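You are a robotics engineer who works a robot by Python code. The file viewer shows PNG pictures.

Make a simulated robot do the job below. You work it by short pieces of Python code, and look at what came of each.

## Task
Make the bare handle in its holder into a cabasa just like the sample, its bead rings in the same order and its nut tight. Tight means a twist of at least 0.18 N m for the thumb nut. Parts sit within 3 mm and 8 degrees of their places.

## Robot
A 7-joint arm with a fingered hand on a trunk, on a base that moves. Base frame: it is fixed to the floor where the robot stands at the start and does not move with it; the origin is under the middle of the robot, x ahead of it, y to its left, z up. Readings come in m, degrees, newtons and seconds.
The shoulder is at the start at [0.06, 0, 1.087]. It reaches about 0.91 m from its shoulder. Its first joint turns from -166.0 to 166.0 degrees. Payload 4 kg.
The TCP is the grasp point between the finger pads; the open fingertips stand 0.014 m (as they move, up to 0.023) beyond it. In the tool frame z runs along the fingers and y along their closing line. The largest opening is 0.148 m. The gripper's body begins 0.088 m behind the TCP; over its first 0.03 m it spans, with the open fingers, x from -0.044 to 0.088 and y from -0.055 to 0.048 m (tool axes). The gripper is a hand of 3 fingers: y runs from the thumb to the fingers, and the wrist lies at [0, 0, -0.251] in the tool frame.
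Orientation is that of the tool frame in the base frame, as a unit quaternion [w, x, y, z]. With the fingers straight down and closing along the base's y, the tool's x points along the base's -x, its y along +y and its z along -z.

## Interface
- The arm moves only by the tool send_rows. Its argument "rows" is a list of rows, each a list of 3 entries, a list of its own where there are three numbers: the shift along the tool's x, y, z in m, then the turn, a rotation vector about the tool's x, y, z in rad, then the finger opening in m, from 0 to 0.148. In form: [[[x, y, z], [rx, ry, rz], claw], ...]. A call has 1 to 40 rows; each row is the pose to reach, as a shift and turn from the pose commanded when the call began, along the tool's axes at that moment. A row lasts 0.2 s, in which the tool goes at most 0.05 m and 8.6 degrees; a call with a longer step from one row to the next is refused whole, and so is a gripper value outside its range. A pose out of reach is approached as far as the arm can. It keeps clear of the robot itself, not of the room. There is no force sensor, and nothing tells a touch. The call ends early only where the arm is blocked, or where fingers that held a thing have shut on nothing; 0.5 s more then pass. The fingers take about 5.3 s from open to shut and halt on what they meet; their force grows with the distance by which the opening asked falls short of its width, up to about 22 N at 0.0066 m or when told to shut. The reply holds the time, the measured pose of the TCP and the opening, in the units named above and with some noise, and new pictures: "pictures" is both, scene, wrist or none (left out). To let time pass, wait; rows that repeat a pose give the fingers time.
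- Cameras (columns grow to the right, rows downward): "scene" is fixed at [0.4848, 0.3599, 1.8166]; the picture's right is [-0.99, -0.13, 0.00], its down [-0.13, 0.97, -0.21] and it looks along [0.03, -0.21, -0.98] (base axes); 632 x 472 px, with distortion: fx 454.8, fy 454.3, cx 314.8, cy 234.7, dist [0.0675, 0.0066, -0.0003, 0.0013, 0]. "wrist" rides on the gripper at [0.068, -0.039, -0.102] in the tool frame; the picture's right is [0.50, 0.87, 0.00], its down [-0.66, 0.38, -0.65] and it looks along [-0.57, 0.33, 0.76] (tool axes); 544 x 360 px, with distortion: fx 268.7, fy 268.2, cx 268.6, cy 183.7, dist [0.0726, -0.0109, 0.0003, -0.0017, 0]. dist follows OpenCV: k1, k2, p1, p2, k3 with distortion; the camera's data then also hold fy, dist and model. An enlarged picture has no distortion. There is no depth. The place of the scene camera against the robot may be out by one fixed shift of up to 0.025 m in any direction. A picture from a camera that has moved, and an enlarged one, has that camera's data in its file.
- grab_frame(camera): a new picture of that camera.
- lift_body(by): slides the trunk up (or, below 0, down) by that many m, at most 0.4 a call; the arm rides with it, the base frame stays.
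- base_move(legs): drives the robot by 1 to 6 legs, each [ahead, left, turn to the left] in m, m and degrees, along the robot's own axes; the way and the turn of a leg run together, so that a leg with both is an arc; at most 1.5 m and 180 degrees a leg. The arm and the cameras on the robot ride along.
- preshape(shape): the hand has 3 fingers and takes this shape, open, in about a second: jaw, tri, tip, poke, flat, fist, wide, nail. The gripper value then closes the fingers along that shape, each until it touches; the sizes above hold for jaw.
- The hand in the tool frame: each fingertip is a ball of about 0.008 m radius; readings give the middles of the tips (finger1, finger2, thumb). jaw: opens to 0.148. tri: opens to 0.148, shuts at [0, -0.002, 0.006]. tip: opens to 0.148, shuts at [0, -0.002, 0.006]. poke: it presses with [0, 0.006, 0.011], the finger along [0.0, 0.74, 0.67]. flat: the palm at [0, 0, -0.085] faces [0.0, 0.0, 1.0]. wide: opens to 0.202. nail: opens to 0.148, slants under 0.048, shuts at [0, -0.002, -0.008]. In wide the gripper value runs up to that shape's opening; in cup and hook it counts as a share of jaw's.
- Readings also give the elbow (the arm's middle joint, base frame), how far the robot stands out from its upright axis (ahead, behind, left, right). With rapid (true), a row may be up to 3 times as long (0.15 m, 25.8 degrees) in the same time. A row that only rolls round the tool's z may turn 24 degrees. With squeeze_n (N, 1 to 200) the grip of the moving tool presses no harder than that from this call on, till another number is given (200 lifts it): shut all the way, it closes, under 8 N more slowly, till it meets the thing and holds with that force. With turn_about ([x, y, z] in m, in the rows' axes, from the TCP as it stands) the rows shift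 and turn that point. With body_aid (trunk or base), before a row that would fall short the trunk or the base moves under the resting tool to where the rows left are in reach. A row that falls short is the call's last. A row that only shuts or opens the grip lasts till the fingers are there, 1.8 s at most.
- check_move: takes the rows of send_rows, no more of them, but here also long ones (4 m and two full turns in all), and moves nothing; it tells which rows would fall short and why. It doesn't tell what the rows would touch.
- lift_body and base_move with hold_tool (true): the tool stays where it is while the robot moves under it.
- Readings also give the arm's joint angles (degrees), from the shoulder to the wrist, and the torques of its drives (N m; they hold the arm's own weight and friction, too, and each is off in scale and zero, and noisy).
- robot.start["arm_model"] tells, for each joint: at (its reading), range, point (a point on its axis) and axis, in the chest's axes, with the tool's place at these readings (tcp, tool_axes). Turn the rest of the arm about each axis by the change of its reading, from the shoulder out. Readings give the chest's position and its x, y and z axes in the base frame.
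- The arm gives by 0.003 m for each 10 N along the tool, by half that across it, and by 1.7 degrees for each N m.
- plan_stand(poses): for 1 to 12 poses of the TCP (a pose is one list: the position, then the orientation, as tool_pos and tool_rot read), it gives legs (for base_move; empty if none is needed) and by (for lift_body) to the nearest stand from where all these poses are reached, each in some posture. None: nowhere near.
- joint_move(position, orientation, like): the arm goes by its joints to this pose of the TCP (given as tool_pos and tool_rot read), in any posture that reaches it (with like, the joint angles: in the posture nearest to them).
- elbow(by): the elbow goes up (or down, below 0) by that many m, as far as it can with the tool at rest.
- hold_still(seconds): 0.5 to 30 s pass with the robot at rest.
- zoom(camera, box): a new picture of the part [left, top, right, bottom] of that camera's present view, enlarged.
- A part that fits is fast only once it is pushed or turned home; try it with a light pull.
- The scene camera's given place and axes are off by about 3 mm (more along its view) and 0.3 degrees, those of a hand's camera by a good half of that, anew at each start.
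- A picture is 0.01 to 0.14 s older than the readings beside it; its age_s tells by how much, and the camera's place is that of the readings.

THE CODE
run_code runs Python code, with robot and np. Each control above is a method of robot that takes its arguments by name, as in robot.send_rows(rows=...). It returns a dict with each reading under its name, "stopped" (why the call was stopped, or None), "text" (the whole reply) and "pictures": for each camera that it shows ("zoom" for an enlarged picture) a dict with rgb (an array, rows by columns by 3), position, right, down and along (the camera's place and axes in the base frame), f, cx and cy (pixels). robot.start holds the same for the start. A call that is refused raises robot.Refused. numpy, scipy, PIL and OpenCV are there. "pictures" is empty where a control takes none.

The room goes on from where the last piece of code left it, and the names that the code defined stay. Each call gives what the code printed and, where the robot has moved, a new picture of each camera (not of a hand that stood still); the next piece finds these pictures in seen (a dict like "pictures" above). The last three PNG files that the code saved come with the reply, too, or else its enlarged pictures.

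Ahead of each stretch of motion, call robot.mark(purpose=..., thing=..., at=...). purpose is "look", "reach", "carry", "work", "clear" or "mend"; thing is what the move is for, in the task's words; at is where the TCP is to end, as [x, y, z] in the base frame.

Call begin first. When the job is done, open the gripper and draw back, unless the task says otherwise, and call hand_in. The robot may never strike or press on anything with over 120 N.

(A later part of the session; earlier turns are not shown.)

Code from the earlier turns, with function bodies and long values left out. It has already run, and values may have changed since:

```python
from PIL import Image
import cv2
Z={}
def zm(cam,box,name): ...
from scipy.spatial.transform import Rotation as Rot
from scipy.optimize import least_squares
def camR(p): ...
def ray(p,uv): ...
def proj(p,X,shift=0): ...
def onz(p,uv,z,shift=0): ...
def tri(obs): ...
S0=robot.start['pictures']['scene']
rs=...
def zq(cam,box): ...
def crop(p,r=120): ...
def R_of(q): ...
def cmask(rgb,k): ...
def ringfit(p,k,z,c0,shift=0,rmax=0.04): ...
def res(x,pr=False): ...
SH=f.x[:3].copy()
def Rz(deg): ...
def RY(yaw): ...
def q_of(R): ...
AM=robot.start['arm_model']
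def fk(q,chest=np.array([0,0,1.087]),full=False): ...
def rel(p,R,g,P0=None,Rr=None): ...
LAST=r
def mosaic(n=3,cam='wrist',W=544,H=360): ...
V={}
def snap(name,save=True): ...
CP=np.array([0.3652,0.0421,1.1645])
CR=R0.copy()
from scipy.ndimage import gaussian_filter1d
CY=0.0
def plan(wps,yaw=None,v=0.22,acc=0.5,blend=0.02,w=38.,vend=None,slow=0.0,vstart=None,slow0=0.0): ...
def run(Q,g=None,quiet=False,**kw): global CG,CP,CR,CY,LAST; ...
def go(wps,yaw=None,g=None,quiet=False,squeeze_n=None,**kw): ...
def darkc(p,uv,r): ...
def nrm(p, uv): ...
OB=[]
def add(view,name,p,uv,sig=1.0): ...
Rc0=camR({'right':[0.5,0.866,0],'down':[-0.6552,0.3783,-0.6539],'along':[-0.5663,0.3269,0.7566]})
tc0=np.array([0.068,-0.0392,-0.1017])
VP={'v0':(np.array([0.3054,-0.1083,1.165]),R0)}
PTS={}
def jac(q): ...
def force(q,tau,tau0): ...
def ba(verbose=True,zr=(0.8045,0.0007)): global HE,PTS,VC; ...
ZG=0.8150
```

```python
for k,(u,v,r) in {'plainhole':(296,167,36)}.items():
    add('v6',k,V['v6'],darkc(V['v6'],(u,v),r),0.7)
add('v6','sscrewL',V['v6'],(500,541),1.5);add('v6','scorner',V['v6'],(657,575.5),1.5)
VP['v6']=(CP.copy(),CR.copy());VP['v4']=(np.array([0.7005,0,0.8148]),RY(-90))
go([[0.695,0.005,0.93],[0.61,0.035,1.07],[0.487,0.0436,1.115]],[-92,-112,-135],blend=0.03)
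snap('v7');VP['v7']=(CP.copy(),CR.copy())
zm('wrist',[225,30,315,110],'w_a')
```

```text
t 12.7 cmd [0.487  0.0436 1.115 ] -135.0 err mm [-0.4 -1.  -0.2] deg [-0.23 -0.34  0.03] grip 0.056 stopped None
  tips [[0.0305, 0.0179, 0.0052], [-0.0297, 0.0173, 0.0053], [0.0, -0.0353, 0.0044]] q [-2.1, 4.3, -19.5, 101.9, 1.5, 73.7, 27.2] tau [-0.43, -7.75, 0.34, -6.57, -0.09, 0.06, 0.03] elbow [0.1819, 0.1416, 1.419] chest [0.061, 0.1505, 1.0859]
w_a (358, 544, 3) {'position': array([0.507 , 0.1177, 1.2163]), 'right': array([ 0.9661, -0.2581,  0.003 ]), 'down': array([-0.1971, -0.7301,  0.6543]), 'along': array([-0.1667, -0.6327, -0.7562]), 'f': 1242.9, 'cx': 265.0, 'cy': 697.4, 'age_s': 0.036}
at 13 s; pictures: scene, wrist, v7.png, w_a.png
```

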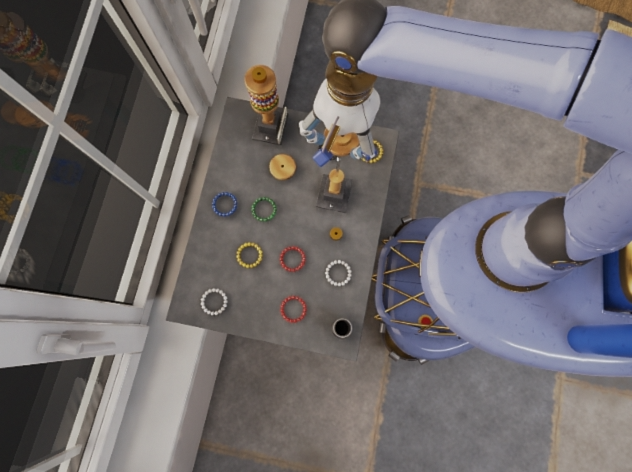

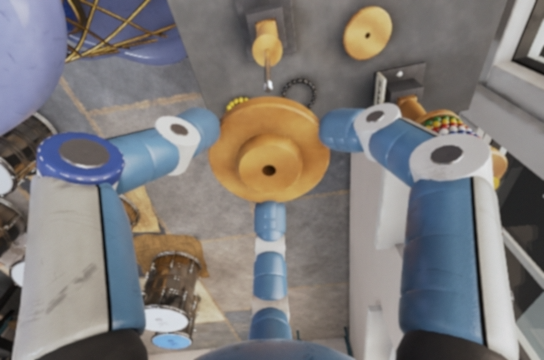

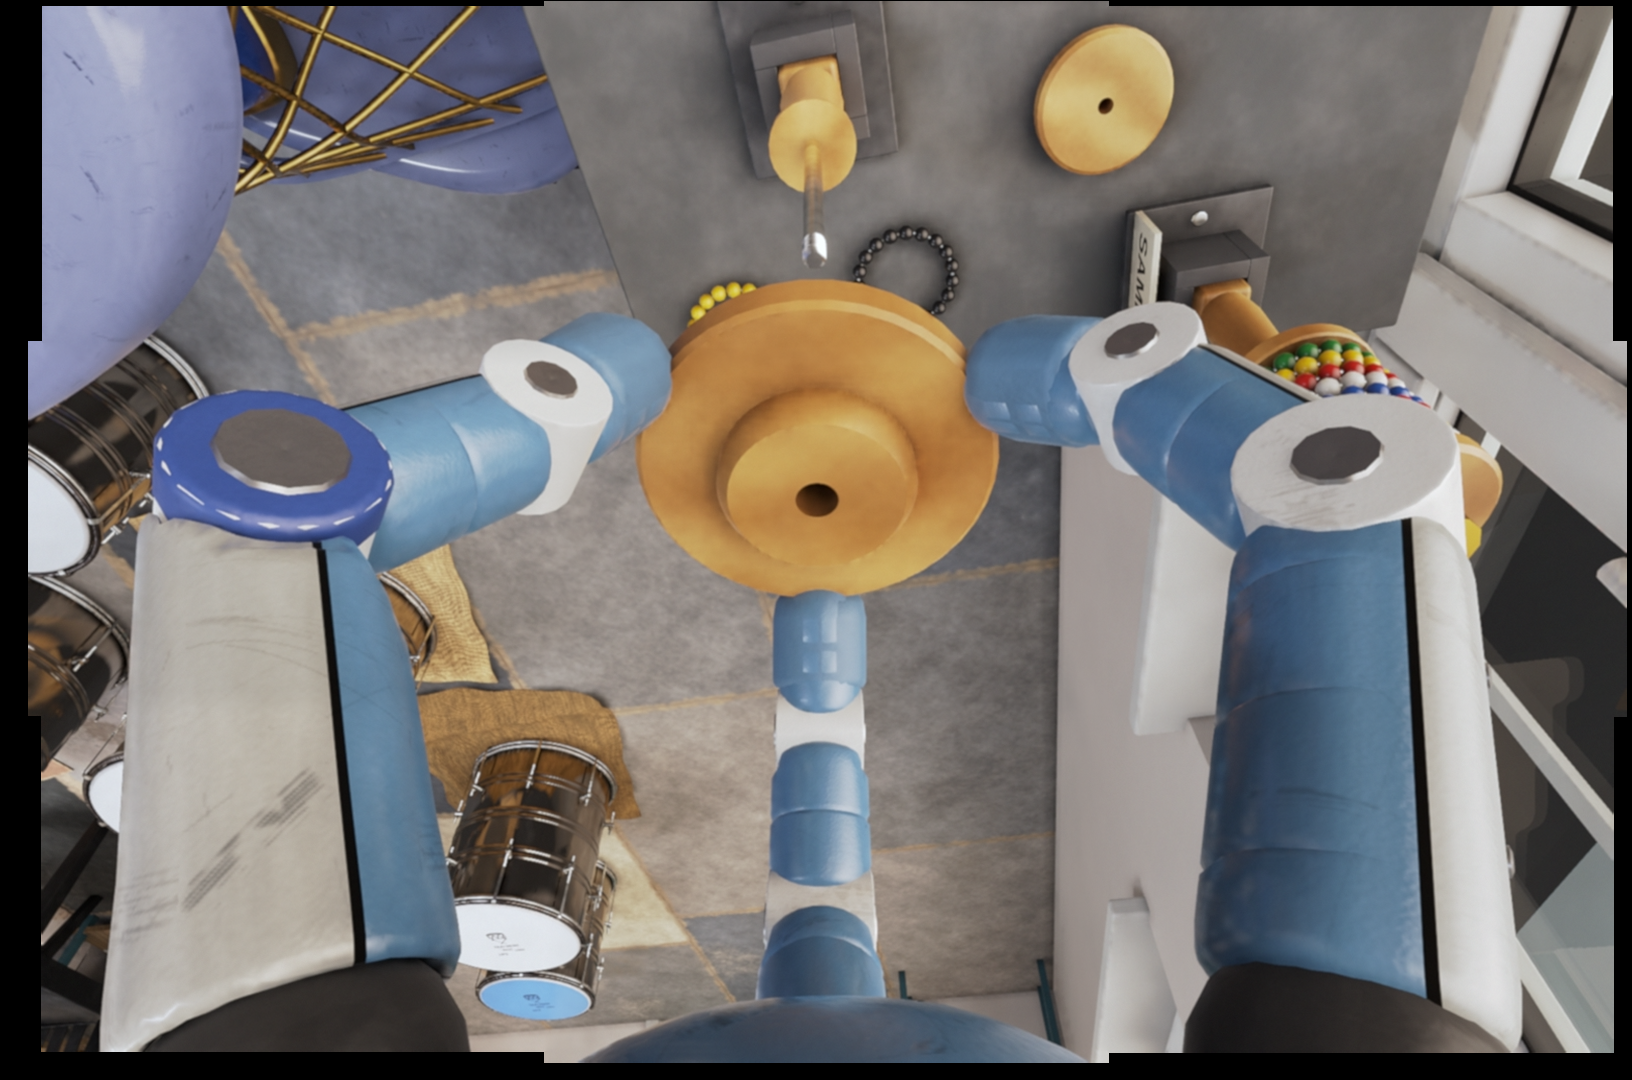

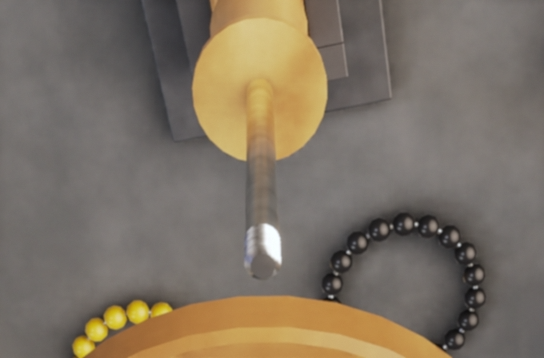

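```python
from scipy.ndimage import map_coordinates
def posed(p,c,R):
    q=dict(p);q['position']=np.array(c);q['right'],q['down'],q['along']=R;return q
def PV(n):
    if n in VC: return posed(V[n],*VC[n])
    P,R=V[n]['CP'],V[n]['CR'];return posed(V[n],P+R@HE[0],HE[1]@R.T)
def circ(c,r,n=90,a0=0,a1=360,tilt=(0,0)):
    a=np.radians(np.linspace(a0,a1,n,endpoint=False));T=Rot.from_rotvec([tilt[0],tilt[1],0]).as_matrix()
    return np.array(c)+np.c_[r*np.cos(a),r*np.sin(a),0*a]@T.T
def view(p,uv,r,s,curves=(),pts=()):
    M=np.array([[s,0,s*(r-uv[0])],[0,s,s*(r-uv[1])]],float)
    im=cv2.warpAffine(p['rgb'],M,(int(2*r*s),int(2*r*s)),flags=cv2.INTER_CUBIC)
    for c in curves:
        for q in proj(p,c): cv2.circle(im,tuple(int(round(v*16)) for v in M@np.r_[q,1]),12,(0,255,255),-1,cv2.LINE_AA,4)
    for q in pts: cv2.drawMarker(im,tuple(int(round(v)) for v in M@np.r_[q,1]),(255,0,0),cv2.MARKER_CROSS,9)
    return im
def edges(p,X,Xo,rng=6):
    a=proj(p,X);n=proj(p,Xo)-a
    t=np.gradient(a,axis=0);nn=np.c_[t[:,1],-t[:,0]];nn/=np.linalg.norm(nn,axis=1)[:,None]
    s=np.arange(-rng,rng+.01,0.25);G=a[:,None]+nn[:,None]*s[None,:,None]
    I=np.stack([map_coordinates(p['rgb'][...,c].astype(np.float32),[G[...,1],G[...,0]],order=1) for c in range(3)],-1)
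    g=np.linalg.norm(gaussian_filter1d(I,3,axis=1,order=1),axis=-1);k=g.argmax(1)
    return G[np.arange(len(a)),k],g.max(1)
def fitcirc(p,c,r,rng=6,fixr=False,a0=0,a1=360):
    c=np.array(c,float)
    for it,rg in enumerate([rng,rng/2+1,2.5]):
        E,g=edges(p,circ(c,r,120,a0,a1),circ(c,r*1.1,120,a0,a1),rg);P=onz(p,E,c[2])[:,:2];w=np.minimum(g/np.median(g),1)
        f=least_squares(lambda x:w*(np.linalg.norm(P-x[:2],axis=1)-(r if fixr else x[2]))/0.0001,[*c[:2],r],loss='cauchy',x_scale=0.001)
        c[:2]=f.x[:2];r=r if fixr else f.x[2]
    return c,r
def setob(vn,k,p,uv,sig):
    OB[:]=[o for o in OB if not(o[0]==vn and o[1]==k)];add(vn,k,p,uv,sig)
add('v7','plainhole',V['v7'],darkc(V['v7'],(1105,105),13),0.7);add('v7','sscrewL',V['v7'],(1199.5,218),1.5);add('v7','scorner',V['v7'],(1273.5,189),1.5)
c,r,pc=ringfit(PV('v7'),'black',0.8042,PTS['black']);print(c,r)
ims=[];ims2=[]
for vn,p in [('v1',PV('v1')),('v2',PV('v2')),('v7',PV('v7')),('scene',posed(Z['s_handle'],*VC['scene'])),('v0',posed(Z['w_handle'],*VC['v0']))]:
    c,r=fitcirc(p,PTS['rodbase'],0.0146);print(vn,c,r);setob(vn,'rodbase',p,proj(p,c)[0],0.7 if vn!='scene' else 0.4)
    ims.append(view(p,proj(p,c)[0],60,2.5,[circ(c,r,40)]))
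    ims2.append(view(p,proj(p,PTS['rodtip'])[0],25,6,[circ(PTS['rodtip'],0.002,16),circ(PTS['rodtip']-[0,0,0.002],0.003,16)]));print(proj(p,PTS['rodtip']))
Image.fromarray(np.vstack([np.hstack(ims),np.hstack(ims2)])).save('a.png')
```

```text
[ 0.5072 -0.0617  0.8042] 0.02487108274242906
v1 [0.4868 0.0432 0.9221] 0.015135552337428719
[[659.0585 479.8456]]
v2 [0.4869 0.0433 0.9221] 0.015064458269053359
[[830.471  310.3968]]
v7 [0.4863 0.0435 0.9221] 0.015093133544467724
[[815.4916 255.8795]]
scene [0.4871 0.0431 0.9221] 0.015093963802838686
[[291.8039 109.4201]]
v0 [0.4868 0.0429 0.9221] 0.015140579228580297
[[276.0602 325.7696]]
at 13 s; pictures: a.png
```

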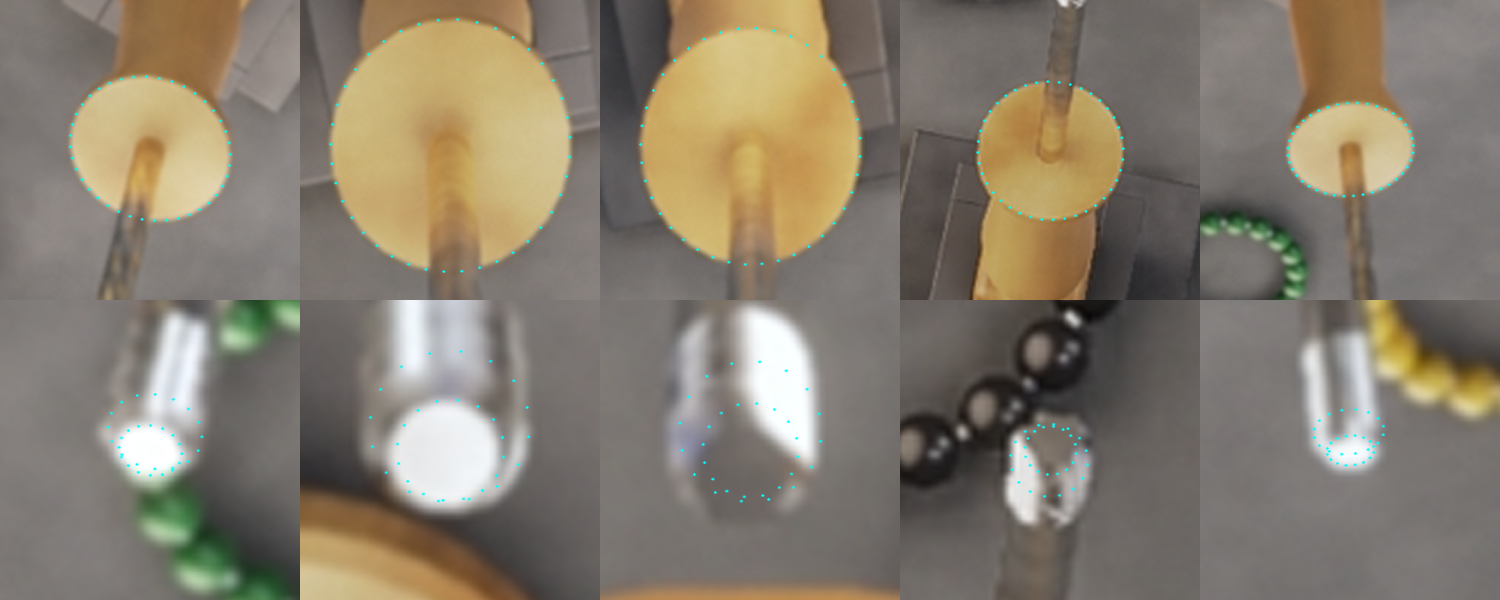

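```python
setob('v1','rodtip',V['v1'],(658.8,480.0),0.7);setob('v2','rodtip',V['v2'],(829.5,310.9),0.7);setob('v7','rodtip',V['v7'],(814.7,258.6),0.9);setob('scene','rodtip',Z['s_handle'],(291.8,109.2),0.6)
p=PV('v7');c,r,pc=ringfit(p,'black',0.8042,PTS['black']);setob('v7','black',p,proj(p,c)[0],1.5)
ba()
p=PV('v7')
uv=darkc(p,(816,499),30);print(uv)
h=onz(p,uv,CP[2]+0.0031)[0];print('hole',h,'tip',PTS['rodtip'],'base',PTS['rodbase'])
c1,r1=fitcirc(p,h,0.0034,4);print(c1,r1)
c2,r2=fitcirc(p,h,0.0142,5);print(c2,r2)
c3,r3=fitcirc(p,h-[0,0,0.008],0.0285,4,a0=30,a1=120);print(c3,r3)
Image.fromarray(view(p,(817,440),200,2.5,[circ(c1,r1,20),circ(c2,r2),circ(h-[0,0,0.008],0.0285),circ(h-[0,0,0.0095],0.03),circ(h-[0,0,0.0165],0.03)])).save('a.png')
p=zq('scene',[295,105,395,200]);p=posed(p,*VC['scene']);Z['s7']=p
Image.fromarray(view(p,(316,236),236,2,[circ(h-[0,0,0.008],0.0285),circ(h-[0,0,0.0165],0.03),circ(PTS['rodbase'],0.015,30)])).save('b.png')
```

```text
cost 15.424148805301932 115 he mm [ 0.5974 -0.7732 -3.1086] [0.6169 0.5272 1.1563] deg [-0.2285  0.035   0.0398] ringz 0.8042031105780372 0.0007035170461951635
scene [ 6.74  0.46 -9.53] [ 0.15  0.1  -0.05]
v0 [-0.14 -0.47 -0.03] [-0.1   0.06  0.02]
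v1 [-0.02  0.01  0.01] [ 0.01 -0.02  0.03]
v2 [ 0.2   0.08 -0.17] [ 0.04 -0.02 -0.05]
v3 [ 0.16 -0.16  0.14] [-0.02 -0.01 -0.01]
v4 [-0.11  0.06 -0.18] [ 0.   -0.   -0.02]
v6 [-0.25  0.16  0.25] [-0.01  0.01 -0.  ]
v7 [ 0.04 -0.04  0.12] [-0.08 -0.08  0.02]
black [ 0.5081 -0.0632  0.804 ] [0.6 0.6 0.8]
blue [0.7307 0.1019 0.8041] [0.9 0.8 0.8]
bosshole [0.7002 0.0002 0.818 ] [0.6 0.7 1.1]
green [0.6404 0.1019 0.8041] [0.8 0.7 0.8]
nut [0.4712 0.1394 0.8167] [0.7 0.7 1.3]
plainhole [ 0.6119 -0.0014  0.8178] [0.5 0.5 1. ]
red1 [0.5601 0.2073 0.8042] [0.8 0.8 0.8]
red2 [0.5429 0.3166 0.8042] [1.  1.  0.8]
rodbase [0.4867 0.0433 0.9217] [0.4 0.4 1. ]
rodtip [0.4871 0.0433 1.0198] [0.4 0.4 1.1]
samplenut [ 0.6564 -0.1006  1.0256] [0.8 0.7 1.1]
scorner [ 0.6939 -0.0641  0.8059] [0.6 1.  1.4]
screwL [0.4888 0.0746 0.8094] [0.7 0.7 2. ]
screwR [0.4845 0.0127 0.8079] [0.8 0.7 2. ]
sscrewL [ 0.6586 -0.069   0.8085] [0.5 0.8 1.2]
tubetop [0.4358 0.3434 0.8667] [1.  1.2 1.3]
white1 [0.4554 0.2259 0.8044] [0.8 0.9 0.8]
white2 [0.7168 0.3226 0.8044] [1.2 1.1 0.8]
yellowA [ 0.4142 -0.0694  0.8043] [0.7 0.8 0.8]
yellowB [0.6564 0.2111 0.8041] [1.  0.9 0.8]
[('v2', 'scorner', array([ 0.7, -2.1]))]
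[816.9338 499.5631]
hole [0.4871 0.0432 1.1181] tip [0.4871 0.0433 1.0198] base [0.4867 0.0433 0.9217]
[0.487  0.0432 1.1181] 0.003395202189932247
[0.487  0.0432 1.1181] 0.014360316228468424
[0.4869 0.0425 1.1101] 0.029369840977104288
at 13 s; pictures: a.png, b.png
```

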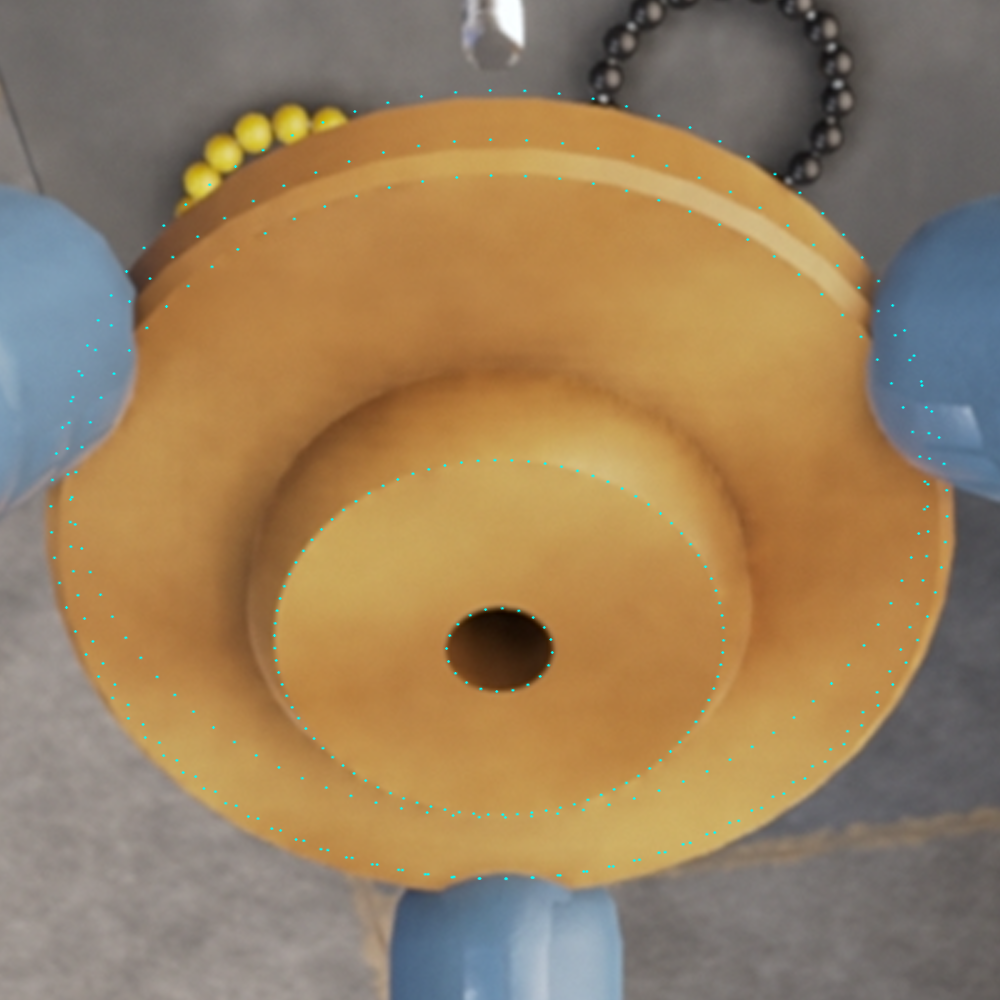

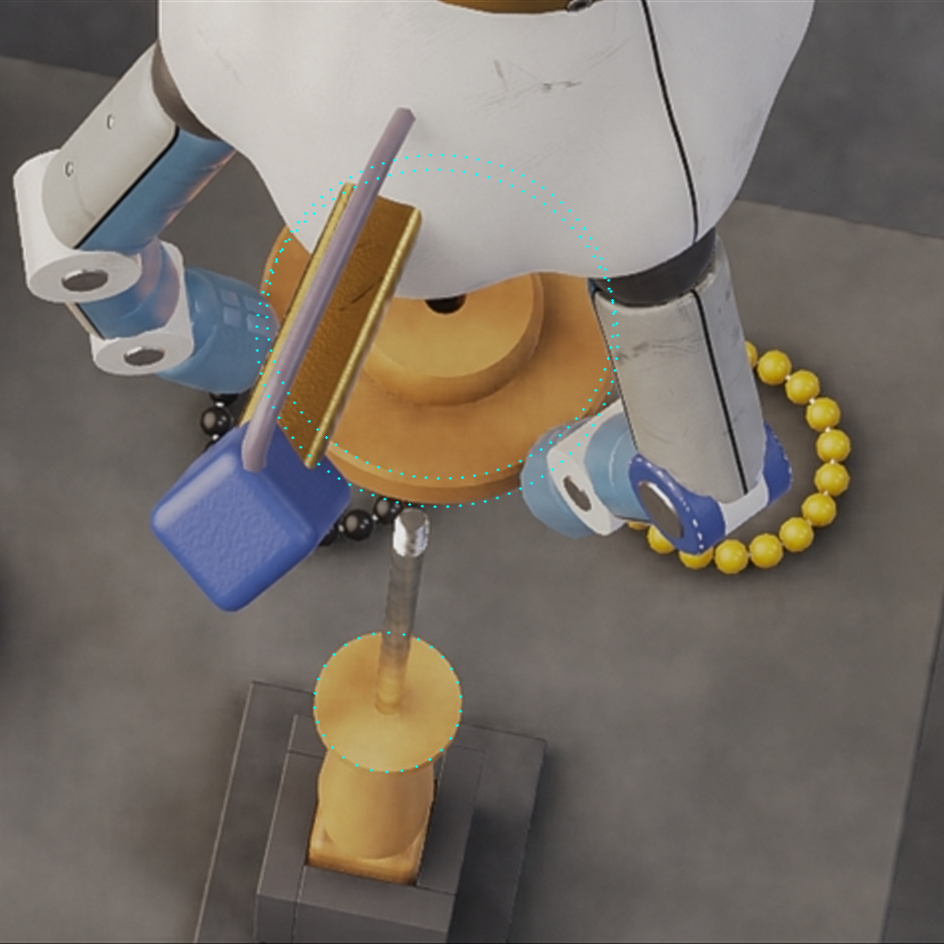

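```python
p=Z['s7']
c,r=fitcirc(p,h,0.01436,5,fixr=True,a0=60,a1=200);print(c,r)
c4,r4=fitcirc(p,PTS['rodbase'],0.0151,4);print(c4,r4)
add('scene','held1',p,proj(p,c)[0],0.4);add('v7','held1',V['v7'],(816.8,499.6),0.7)
ba()
p=posed(p,*VC['scene']);hh=PTS['held1']
Image.fromarray(view(p,(300,190),120,4,[circ(hh,0.01436),circ(hh,0.0034,20),circ(hh-[0,0,0.008],0.0287),circ(PTS['rodtip'],0.002,16)])).save('b.png')
```

```text
[0.4868 0.0432 1.1181] 0.01436
[0.4866 0.0432 0.9217] 0.01507443230193005
cost 15.463708415777603 116 he mm [ 0.579  -0.7837 -3.0893] [0.6132 0.5261 1.1535] deg [-0.2315  0.0363  0.0405] ringz 0.8042041948127995 0.000703231874930746
scene [ 7.17  0.21 -9.38] [ 0.16  0.13 -0.05]
v0 [-0.15 -0.48 -0.02] [-0.1   0.06  0.01]
v1 [-0.02  0.01  0.01] [ 0.   -0.02  0.03]
v2 [ 0.21  0.08 -0.17] [ 0.03 -0.02 -0.05]
v3 [ 0.16 -0.15  0.14] [-0.02 -0.01 -0.01]
v4 [-0.11  0.06 -0.17] [ 0.   -0.   -0.02]
v6 [-0.25  0.16  0.25] [-0.01  0.01 -0.  ]
v7 [ 0.04 -0.04  0.1 ] [-0.08 -0.08  0.02]
black [ 0.5081 -0.0632  0.804 ] [0.6 0.6 0.8]
blue [0.7307 0.1019 0.8041] [0.9 0.8 0.8]
bosshole [0.7001 0.0002 0.818 ] [0.6 0.7 1.1]
green [0.6404 0.1019 0.8041] [0.8 0.7 0.8]
held1 [0.487  0.0428 1.1175] [0.6 1.7 2.5]
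nut [0.4712 0.1394 0.8168] [0.7 0.7 1.3]
plainhole [ 0.6119 -0.0014  0.8178] [0.5 0.5 1. ]
red1 [0.5601 0.2073 0.8042] [0.8 0.8 0.8]
red2 [0.5429 0.3166 0.8042] [1.  1.  0.8]
rodbase [0.4867 0.0433 0.9217] [0.4 0.4 1. ]
rodtip [0.4871 0.0433 1.0198] [0.4 0.4 1.1]
samplenut [ 0.6565 -0.1006  1.0256] [0.8 0.7 1.1]
scorner [ 0.6939 -0.0641  0.8059] [0.6 1.  1.4]
screwL [0.4888 0.0746 0.8094] [0.7 0.7 2. ]
screwR [0.4846 0.0127 0.8079] [0.8 0.7 2. ]
sscrewL [ 0.6585 -0.069   0.8085] [0.5 0.8 1.2]
tubetop [0.4358 0.3434 0.8667] [1.  1.2 1.3]
white1 [0.4554 0.2259 0.8044] [0.8 0.9 0.8]
white2 [0.7169 0.3226 0.8044] [1.2 1.1 0.8]
yellowA [ 0.4142 -0.0694  0.8043] [0.7 0.8 0.8]
yellowB [0.6564 0.2111 0.8041] [1.  0.9 0.8]
[('v2', 'scorner', array([ 0.7, -2.1]))]
at 13 s; pictures: b.png
```

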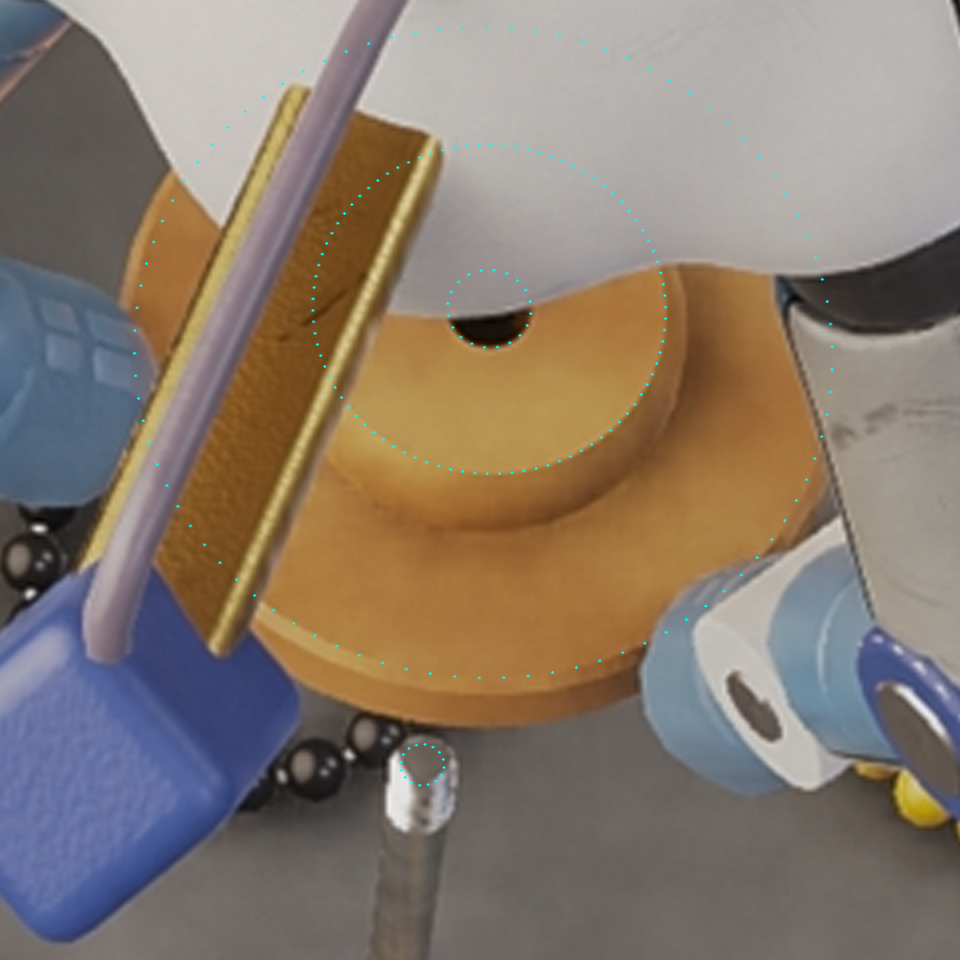

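```python
AX=np.array([0.4871,0.0437])
go([[*AX,1.029]],v=0.12,acc=0.3,vend=0.02,slow=0.012)
p=zq('wrist',[180,40,360,210]);Image.fromarray(p['rgb']).save('a.png')
def at(p):
    return posed(p,CP+CR@HE[0],HE[1]@CR.T)
p=at(p);uv=darkc(p,proj(p,CP+[0,0,0.003])[0],22);print(onz(p,uv,CP[2]+0.003)-CP)
zm('scene',[295,125,385,200],'s_a')
```

```text
t 14.6 cmd [0.4871 0.0437 1.029 ] -135.0 err mm [-0.1 -0.2 -1.2] deg [-0.04  0.11  0.13] grip 0.056 stopped None
  tips [[0.0305, 0.0179, 0.0052], [-0.0297, 0.0173, 0.0053], [0.0, -0.0353, 0.0044]] q [-1.2, 9.1, -19.3, 112.3, 3.4, 59.3, 25.5] tau [0.08, -9.53, -0.08, -5.75, -0.01, 0.0, -0.01] elbow [0.2077, 0.1407, 1.414] chest [0.0611, 0.1505, 1.0859]
[[0.    0.    0.003]]
s_a (472, 632, 3) {'position': array([0.4848, 0.3599, 1.8166]), 'right': array([-0.9916, -0.1294,  0.    ]), 'down': array([-0.1264,  0.9689, -0.2129]), 'along': array([ 0.0275, -0.2111, -0.9771]), 'f': 2876.5, 'cx': 157.0, 'cy': 691.5, 'age_s': 0.029}
at 15 s; pictures: scene, wrist, a.png, s_a.png
```

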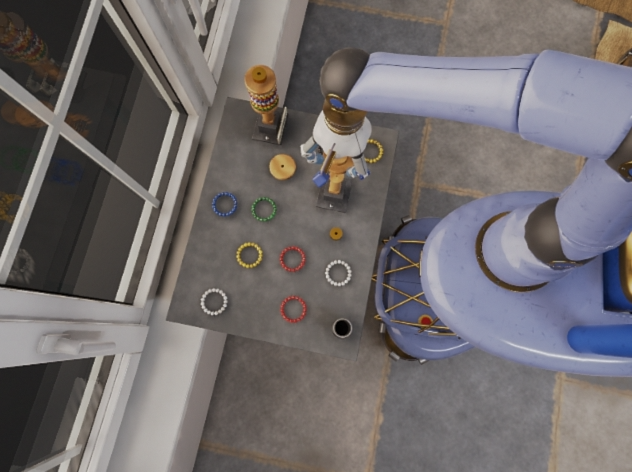

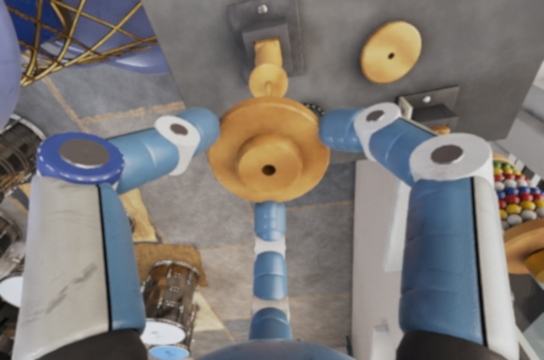

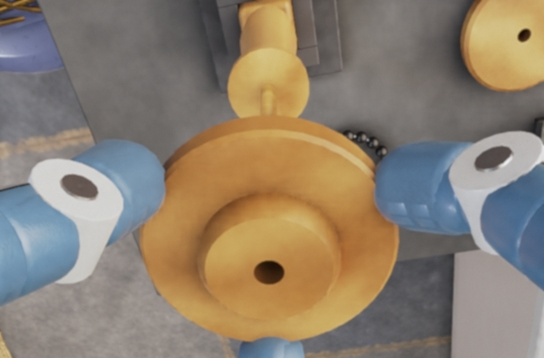

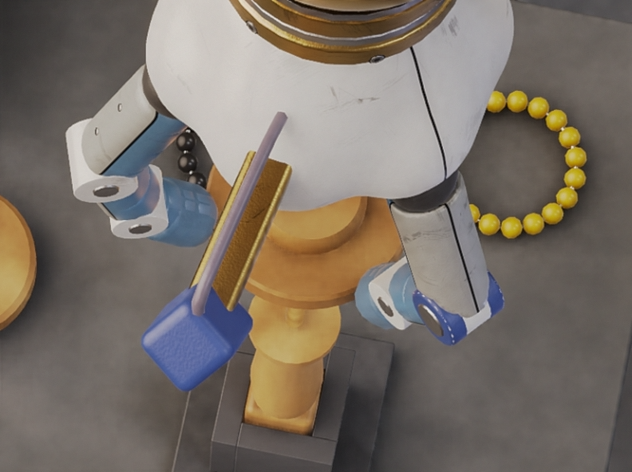

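```python
go([[0.4868,0.0436,0.9376]],v=0.07,acc=0.2,vend=0.02,slow=0.006)
snap('v8');p=PV('v8');print(proj(p,PTS['rodtip']),proj(p,CP+[0,0,0.003]))
```

```text
t 16.9 cmd [0.4868 0.0436 0.9376] -135.0 err mm [-0.2 -0.9 -0.1] deg [-0.09  0.21  0.13] grip 0.056 stopped None
  tips [[0.0305, 0.0179, 0.0052], [-0.0297, 0.0173, 0.0053], [0.0, -0.0353, 0.0044]] q [0.7, 17.8, -17.9, 119.5, 7.7, 43.9, 21.7] tau [0.09, -10.89, -0.36, -4.79, -0.02, -0.03, -0.03] elbow [0.2547, 0.1409, 1.3944] chest [0.0611, 0.1505, 1.0859]
[[ 824.0942 1067.5108]] [[816.0462 498.1712]]
at 17 s; pictures: scene, wrist, v8.png
```

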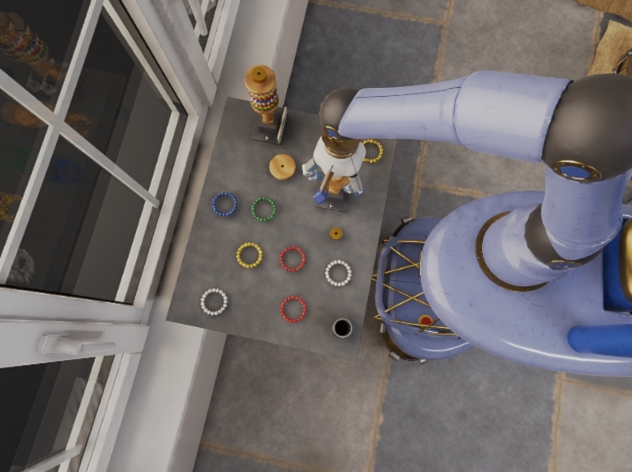

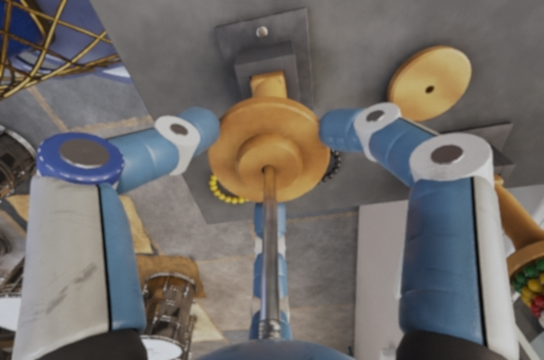

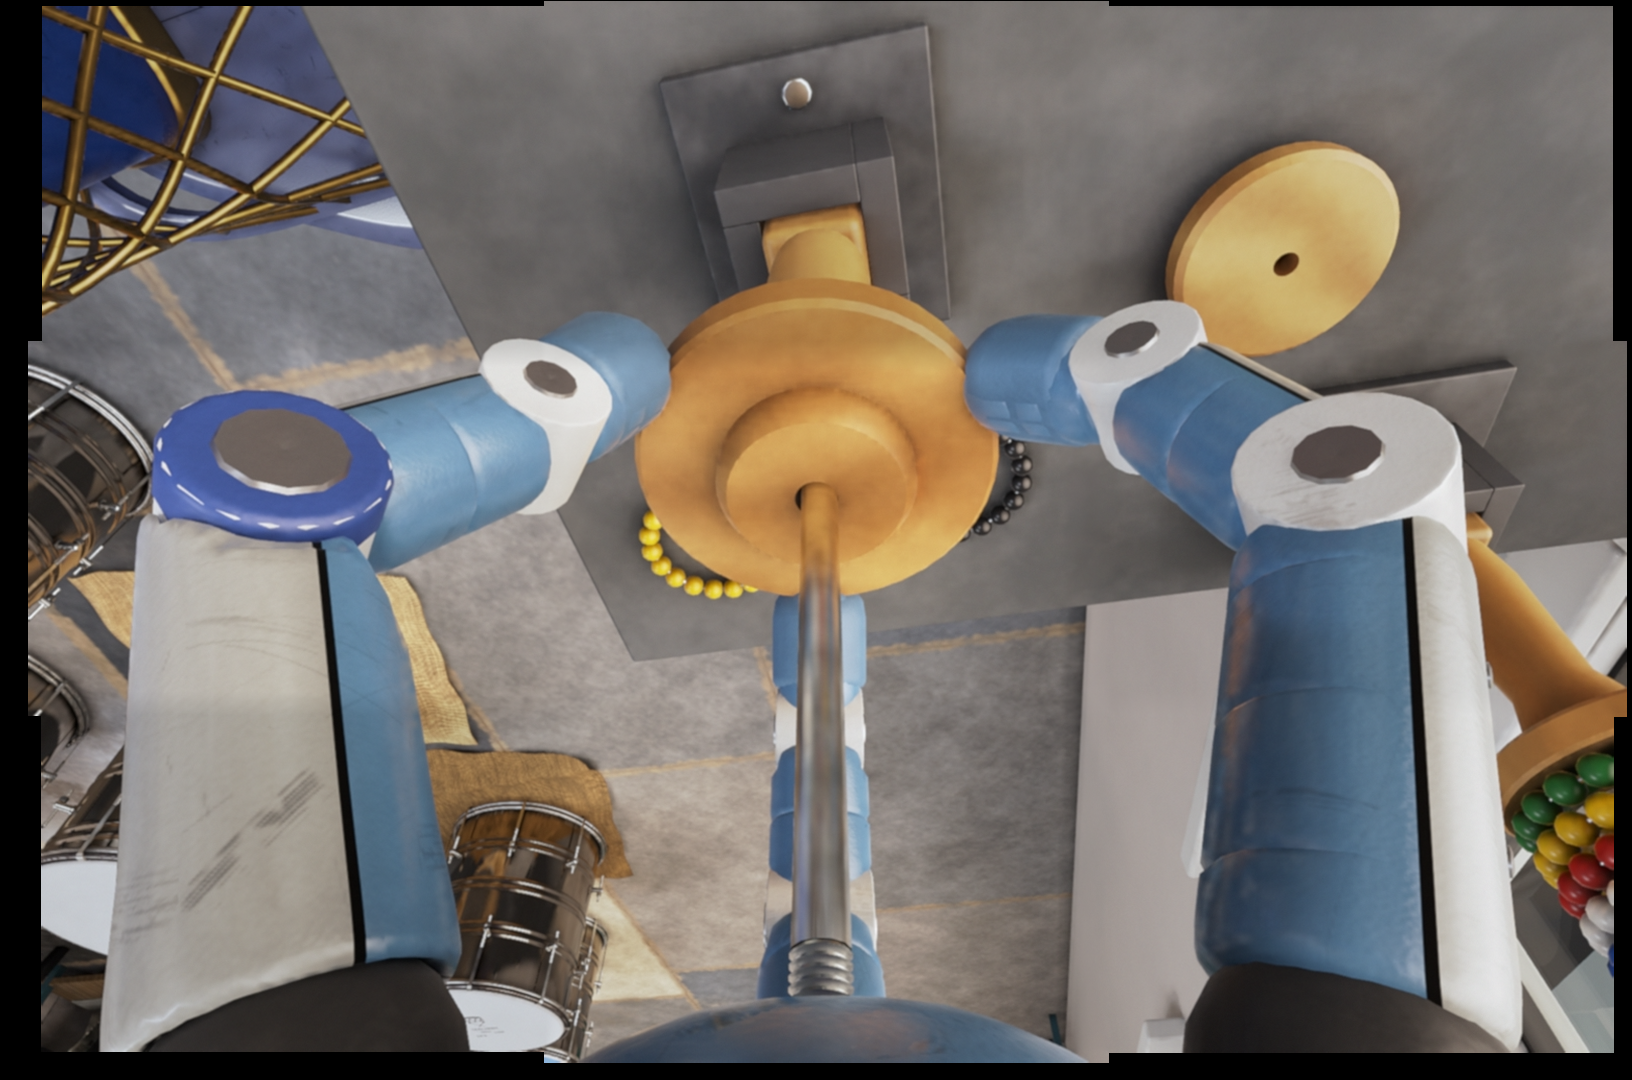

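```python
VP['v8']=(CP.copy(),CR.copy())
add('v8','plainhole',V['v8'],darkc(V['v8'],(1286,264),20),0.7);add('v8','screwL',V['v8'],(796.5,93.5),1.5);add('v8','scorner',V['v8'],(1516,368.5),1.5)
robot.mark(purpose='clear',thing='lower wooden disc of the cabasa',at=[0.487,0.0436,1.045])
run([[*CP,CY]],0.07)
p=at(zq('wrist',[180,40,360,210]));Image.fromarray(p['rgb']).save('a.png')
c,r=fitcirc(p,CP+[0,0,0.003],0.01436,4,fixr=True,a0=-20,a1=170);print(c)
robot.mark(purpose='reach',thing='ribbed steel cylinder of the cabasa',at=[0.4358,0.3434,0.85])
Q=plan([[0.487,0.0436,1.075],[0.47,0.15,1.05],[0.4358,0.3434,0.95],[0.4358,0.3434,0.9]],blend=0.018);print(Q)
G=np.where(Q[:,1]>0.1,0.056,0.07)
run(Q,G)
snap('v9')
```

```text
t 18.2 cmd [0.4868 0.0436 0.9376] -135.0 err mm [ 0.  -1.   0.3] deg [-0.04  0.11  0.13] grip 0.0693 stopped None
  tips [[0.0361, 0.0207, 0.0048], [-0.0364, 0.0213, 0.0053], [0.0002, -0.0416, 0.0065]] q [0.6, 17.7, -17.9, 119.5, 7.6, 43.9, 21.7] tau [-0.06, -10.4, -0.5, -4.97, -0.03, 0.02, 0.0] elbow [0.2547, 0.1357, 1.3962] chest [0.0611, 0.1505, 1.0859]
[0.4871 0.0443 0.9406]
[[   0.4868    0.0436    0.9476 -135.    ]
 [   0.4869    0.0436    0.9775 -135.    ]
 [   0.4869    0.0436    1.021  -135.    ]
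 [   0.4865    0.0467    1.061  -135.    ]
 [   0.4818    0.0764    1.0671 -135.    ]
 [   0.475     0.1185    1.0573 -135.    ]
 [   0.4683    0.1596    1.0443 -135.    ]
 [   0.4614    0.1984    1.025  -135.    ]
 [   0.4546    0.2369    1.005  -135.    ]
 [   0.4478    0.2755    0.9851 -135.    ]
 [   0.441     0.3139    0.965  -135.    ]
 [   0.4363    0.3406    0.9381 -135.    ]
 [   0.4358    0.3433    0.9099 -135.    ]
 [   0.4358    0.3434    0.9    -135.    ]]
t 21.6 cmd [0.4358 0.3434 0.9   ] -135.0 err mm [ 0.3  0.  -1.4] deg [-0.04  0.11  0.13] grip 0.0556 stopped None
  tips [[0.0309, 0.0179, 0.0061], [-0.0316, 0.0177, 0.0057], [-0.0003, -0.0359, 0.0061]] q [-31.8, 20.1, -0.5, 123.9, 0.3, 36.1, 76.1] tau [0.12, -11.24, 0.23, -4.51, -0.03, 0.0, -0.05] elbow [0.2488, 0.2311, 1.3915] chest [0.0611, 0.1506, 1.0863]
at 22 s; pictures: scene, wrist, a.png, v9.png
```

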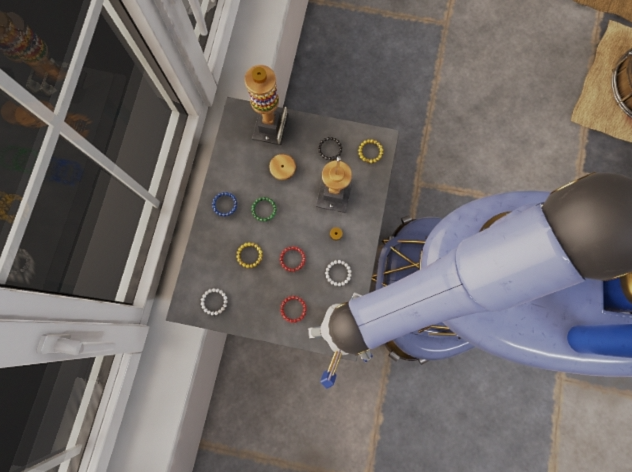

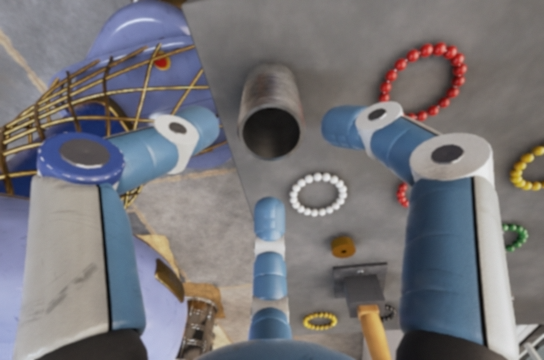

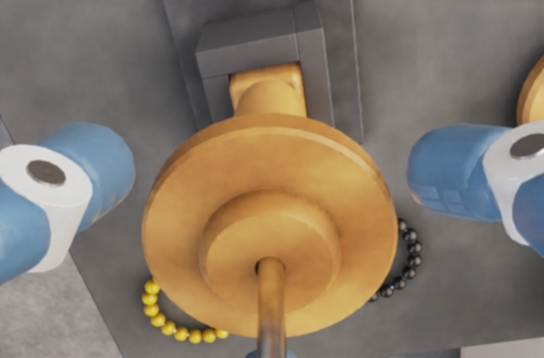

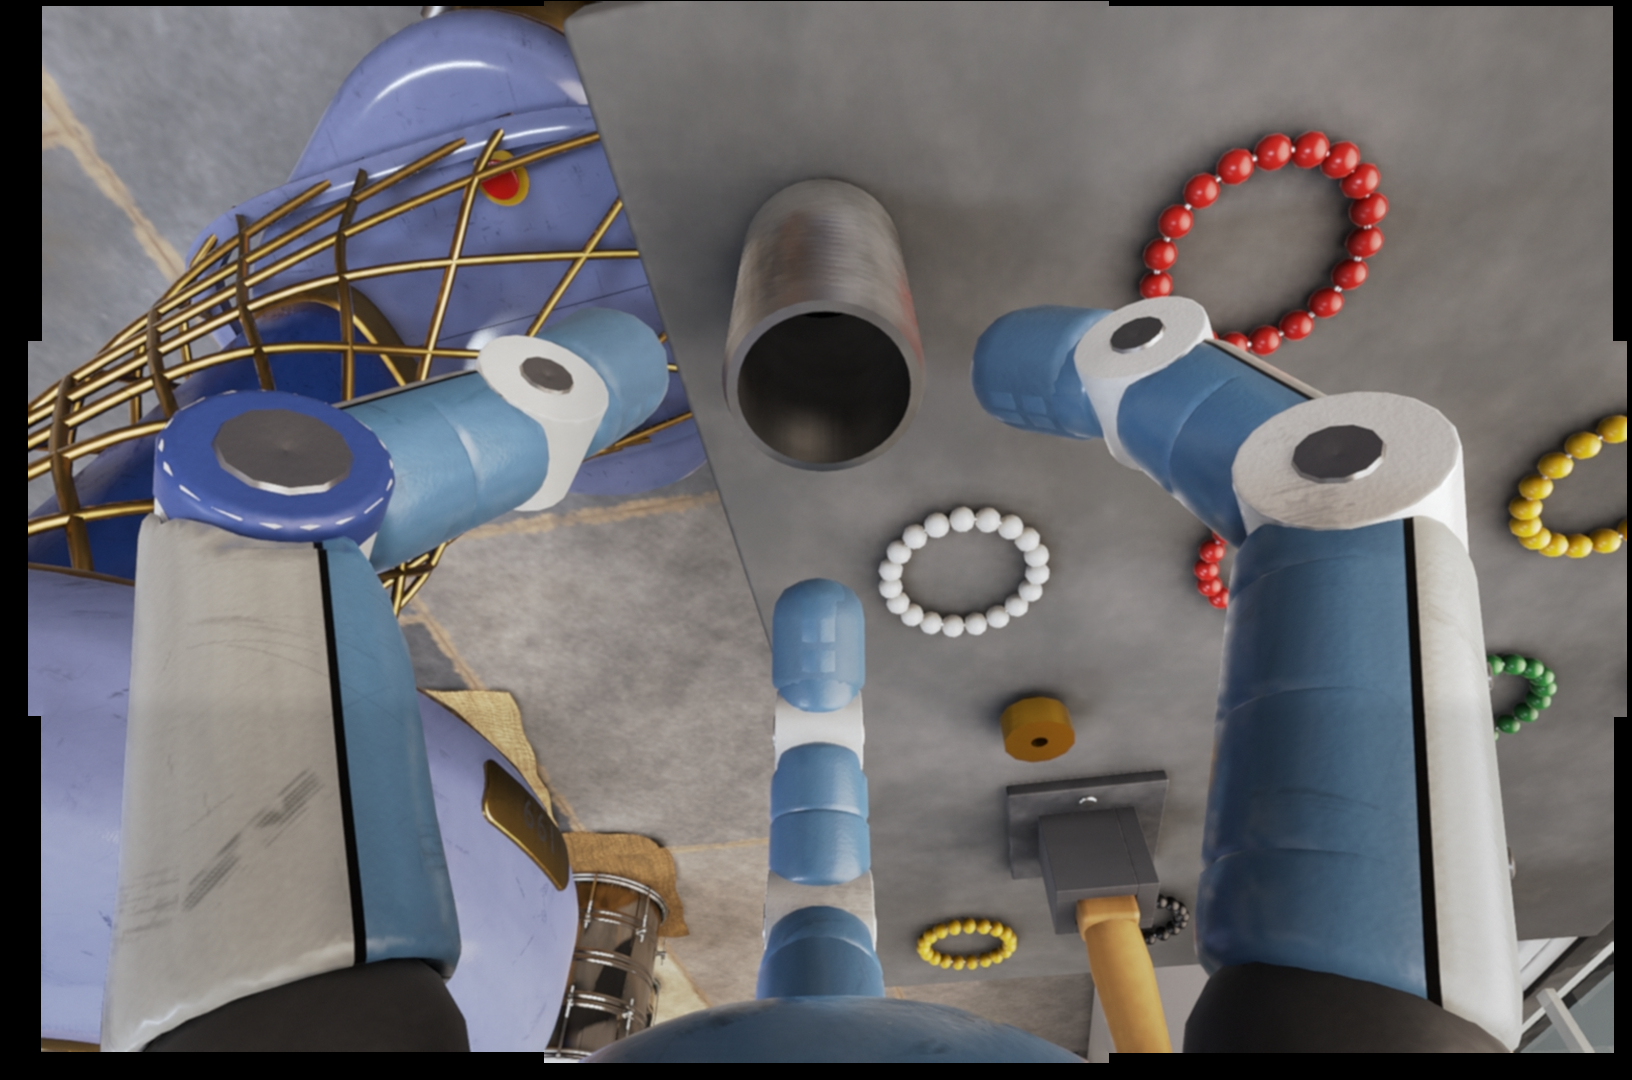

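```python
VP['v9']=(CP.copy(),CR.copy());p=PV('v9')
c,r=fitcirc(p,onz(p,(824,387),0.8667)[0],0.0168,5);print('tube (nominal pose)',c,r)
add('v9','tubetop',p,proj(p,c)[0],0.7);add('v9','nut',p,(1039.5,741.5),1)
for k in('white1','red2'):
    c_,r_,pc=ringfit(p,k,0.8042,PTS[k]);print(k,c_,r_,pc);add('v9',k,p,proj(p,c_)[0],1.3)
for vn,pp in [('v1',PV('v1')),('scene',posed(Z['s_tube'],*VC['scene'])),('v0',posed(Z['w_tube'],*VC['v0']))]:
    c_,r_=fitcirc(pp,PTS['tubetop'],0.0168,2.5);print(vn,c_,r_);setob(vn,'tubetop',pp,proj(pp,c_)[0],0.6)
ba()
p=PV('v9');t=PTS['tubetop']
Image.fromarray(view(p,(824,325),170,2.5,[circ(t,0.0168),circ(t,0.0195),circ([t[0],t[1],0.8],0.0195)])).save('a.png')
zm('scene',[295,135,385,215],'s_a')
```

```text
tube (nominal pose) [0.4368 0.341  0.8667] 0.016885269573676885
white1 [0.4564 0.2225 0.8042] 0.025433742069882217 [0.0209 0.0298]
red2 [0.5445 0.3146 0.8042] 0.025184587054173833 [0.0207 0.0299]
v1 [0.4367 0.344  0.8667] 0.016272519666854595
scene [0.4361 0.3433 0.8667] 0.016678323644864084
v0 [0.4368 0.3442 0.8667] 0.016380484448164367
cost 18.903664597710414 130 he mm [ 0.0515 -0.7756 -2.0316] [0.4351 0.4467 0.9372] deg [-0.1782  0.0106  0.0291] ringz 0.8042849179595966 0.0006845501001014003
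scene [  6.81  -0.75 -12.7 ] [ 0.13  0.1  -0.04]
v0 [-0.08 -0.29 -0.06] [-0.07  0.06  0.01]
v1 [-0.06 -0.05 -0.04] [0.01 0.   0.02]
v2 [ 0.2   0.17 -0.18] [ 0.05 -0.05 -0.05]
v3 [ 0.2  -0.2   0.24] [-0.03 -0.01 -0.01]
v4 [-0.11 -0.03  0.08] [-0.   -0.01 -0.03]
v6 [-0.24  0.09  0.38] [-0.02  0.01 -0.01]
v7 [ 0.44 -0.2   0.15] [-0.12 -0.17  0.02]
v8 [-0.25  0.16 -0.22] [0.05 0.09 0.03]
v9 [-0.14  0.13 -0.26] [ 0.03  0.03 -0.  ]
black [ 0.5082 -0.0634  0.804 ] [0.5 0.6 0.8]
blue [0.7302 0.1013 0.8042] [0.7 0.6 0.8]
bosshole [ 0.6999 -0.0001  0.8177] [0.5 0.5 1. ]
green [0.6401 0.1012 0.8042] [0.6 0.5 0.8]
held1 [0.487  0.0428 1.1171] [0.6 1.6 2.4]
nut [0.4715 0.1388 0.8161] [0.5 0.5 0.9]
plainhole [ 0.612  -0.0018  0.8174] [0.4 0.4 0.9]
red1 [0.56   0.2063 0.8043] [0.5 0.6 0.8]
red2 [0.543  0.3153 0.8043] [0.5 0.6 0.8]
rodbase [0.4869 0.0429 0.9213] [0.4 0.4 1. ]
rodtip [0.4872 0.043  1.0192] [0.4 0.3 1. ]
samplenut [ 0.6562 -0.1006  1.025 ] [0.7 0.6 1. ]
scorner [ 0.6938 -0.0643  0.8056] [0.5 0.9 1.1]
screwL [0.4892 0.074  0.8089] [0.5 0.5 1.6]
screwR [0.4847 0.0122 0.8078] [0.8 0.6 1.9]
sscrewL [ 0.6585 -0.0692  0.8081] [0.4 0.7 1.1]
tubetop [0.4365 0.3419 0.8673] [0.5 0.6 0.9]
white1 [0.4556 0.2247 0.8047] [0.5 0.6 0.8]
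white2 [0.7163 0.3213 0.8044] [0.8 0.7 0.8]
yellowA [ 0.4146 -0.0695  0.8043] [0.6 0.7 0.8]
yellowB [0.6561 0.2102 0.8042] [0.7 0.6 0.8]
[('v2', 'scorner', array([ 0.7, -2.1]))]
s_a (472, 632, 3) {'position': array([0.4848, 0.3599, 1.8166]), 'right': array([-0.9916, -0.1294,  0.    ]), 'down': array([-0.1264,  0.9689, -0.2129]), 'along': array([ 0.0275, -0.2111, -0.9771]), 'f': 2693.9, 'cx': 167.1, 'cy': 589.0, 'age_s': 0.013}
at 22 s; pictures: a.png, s_a.png
```

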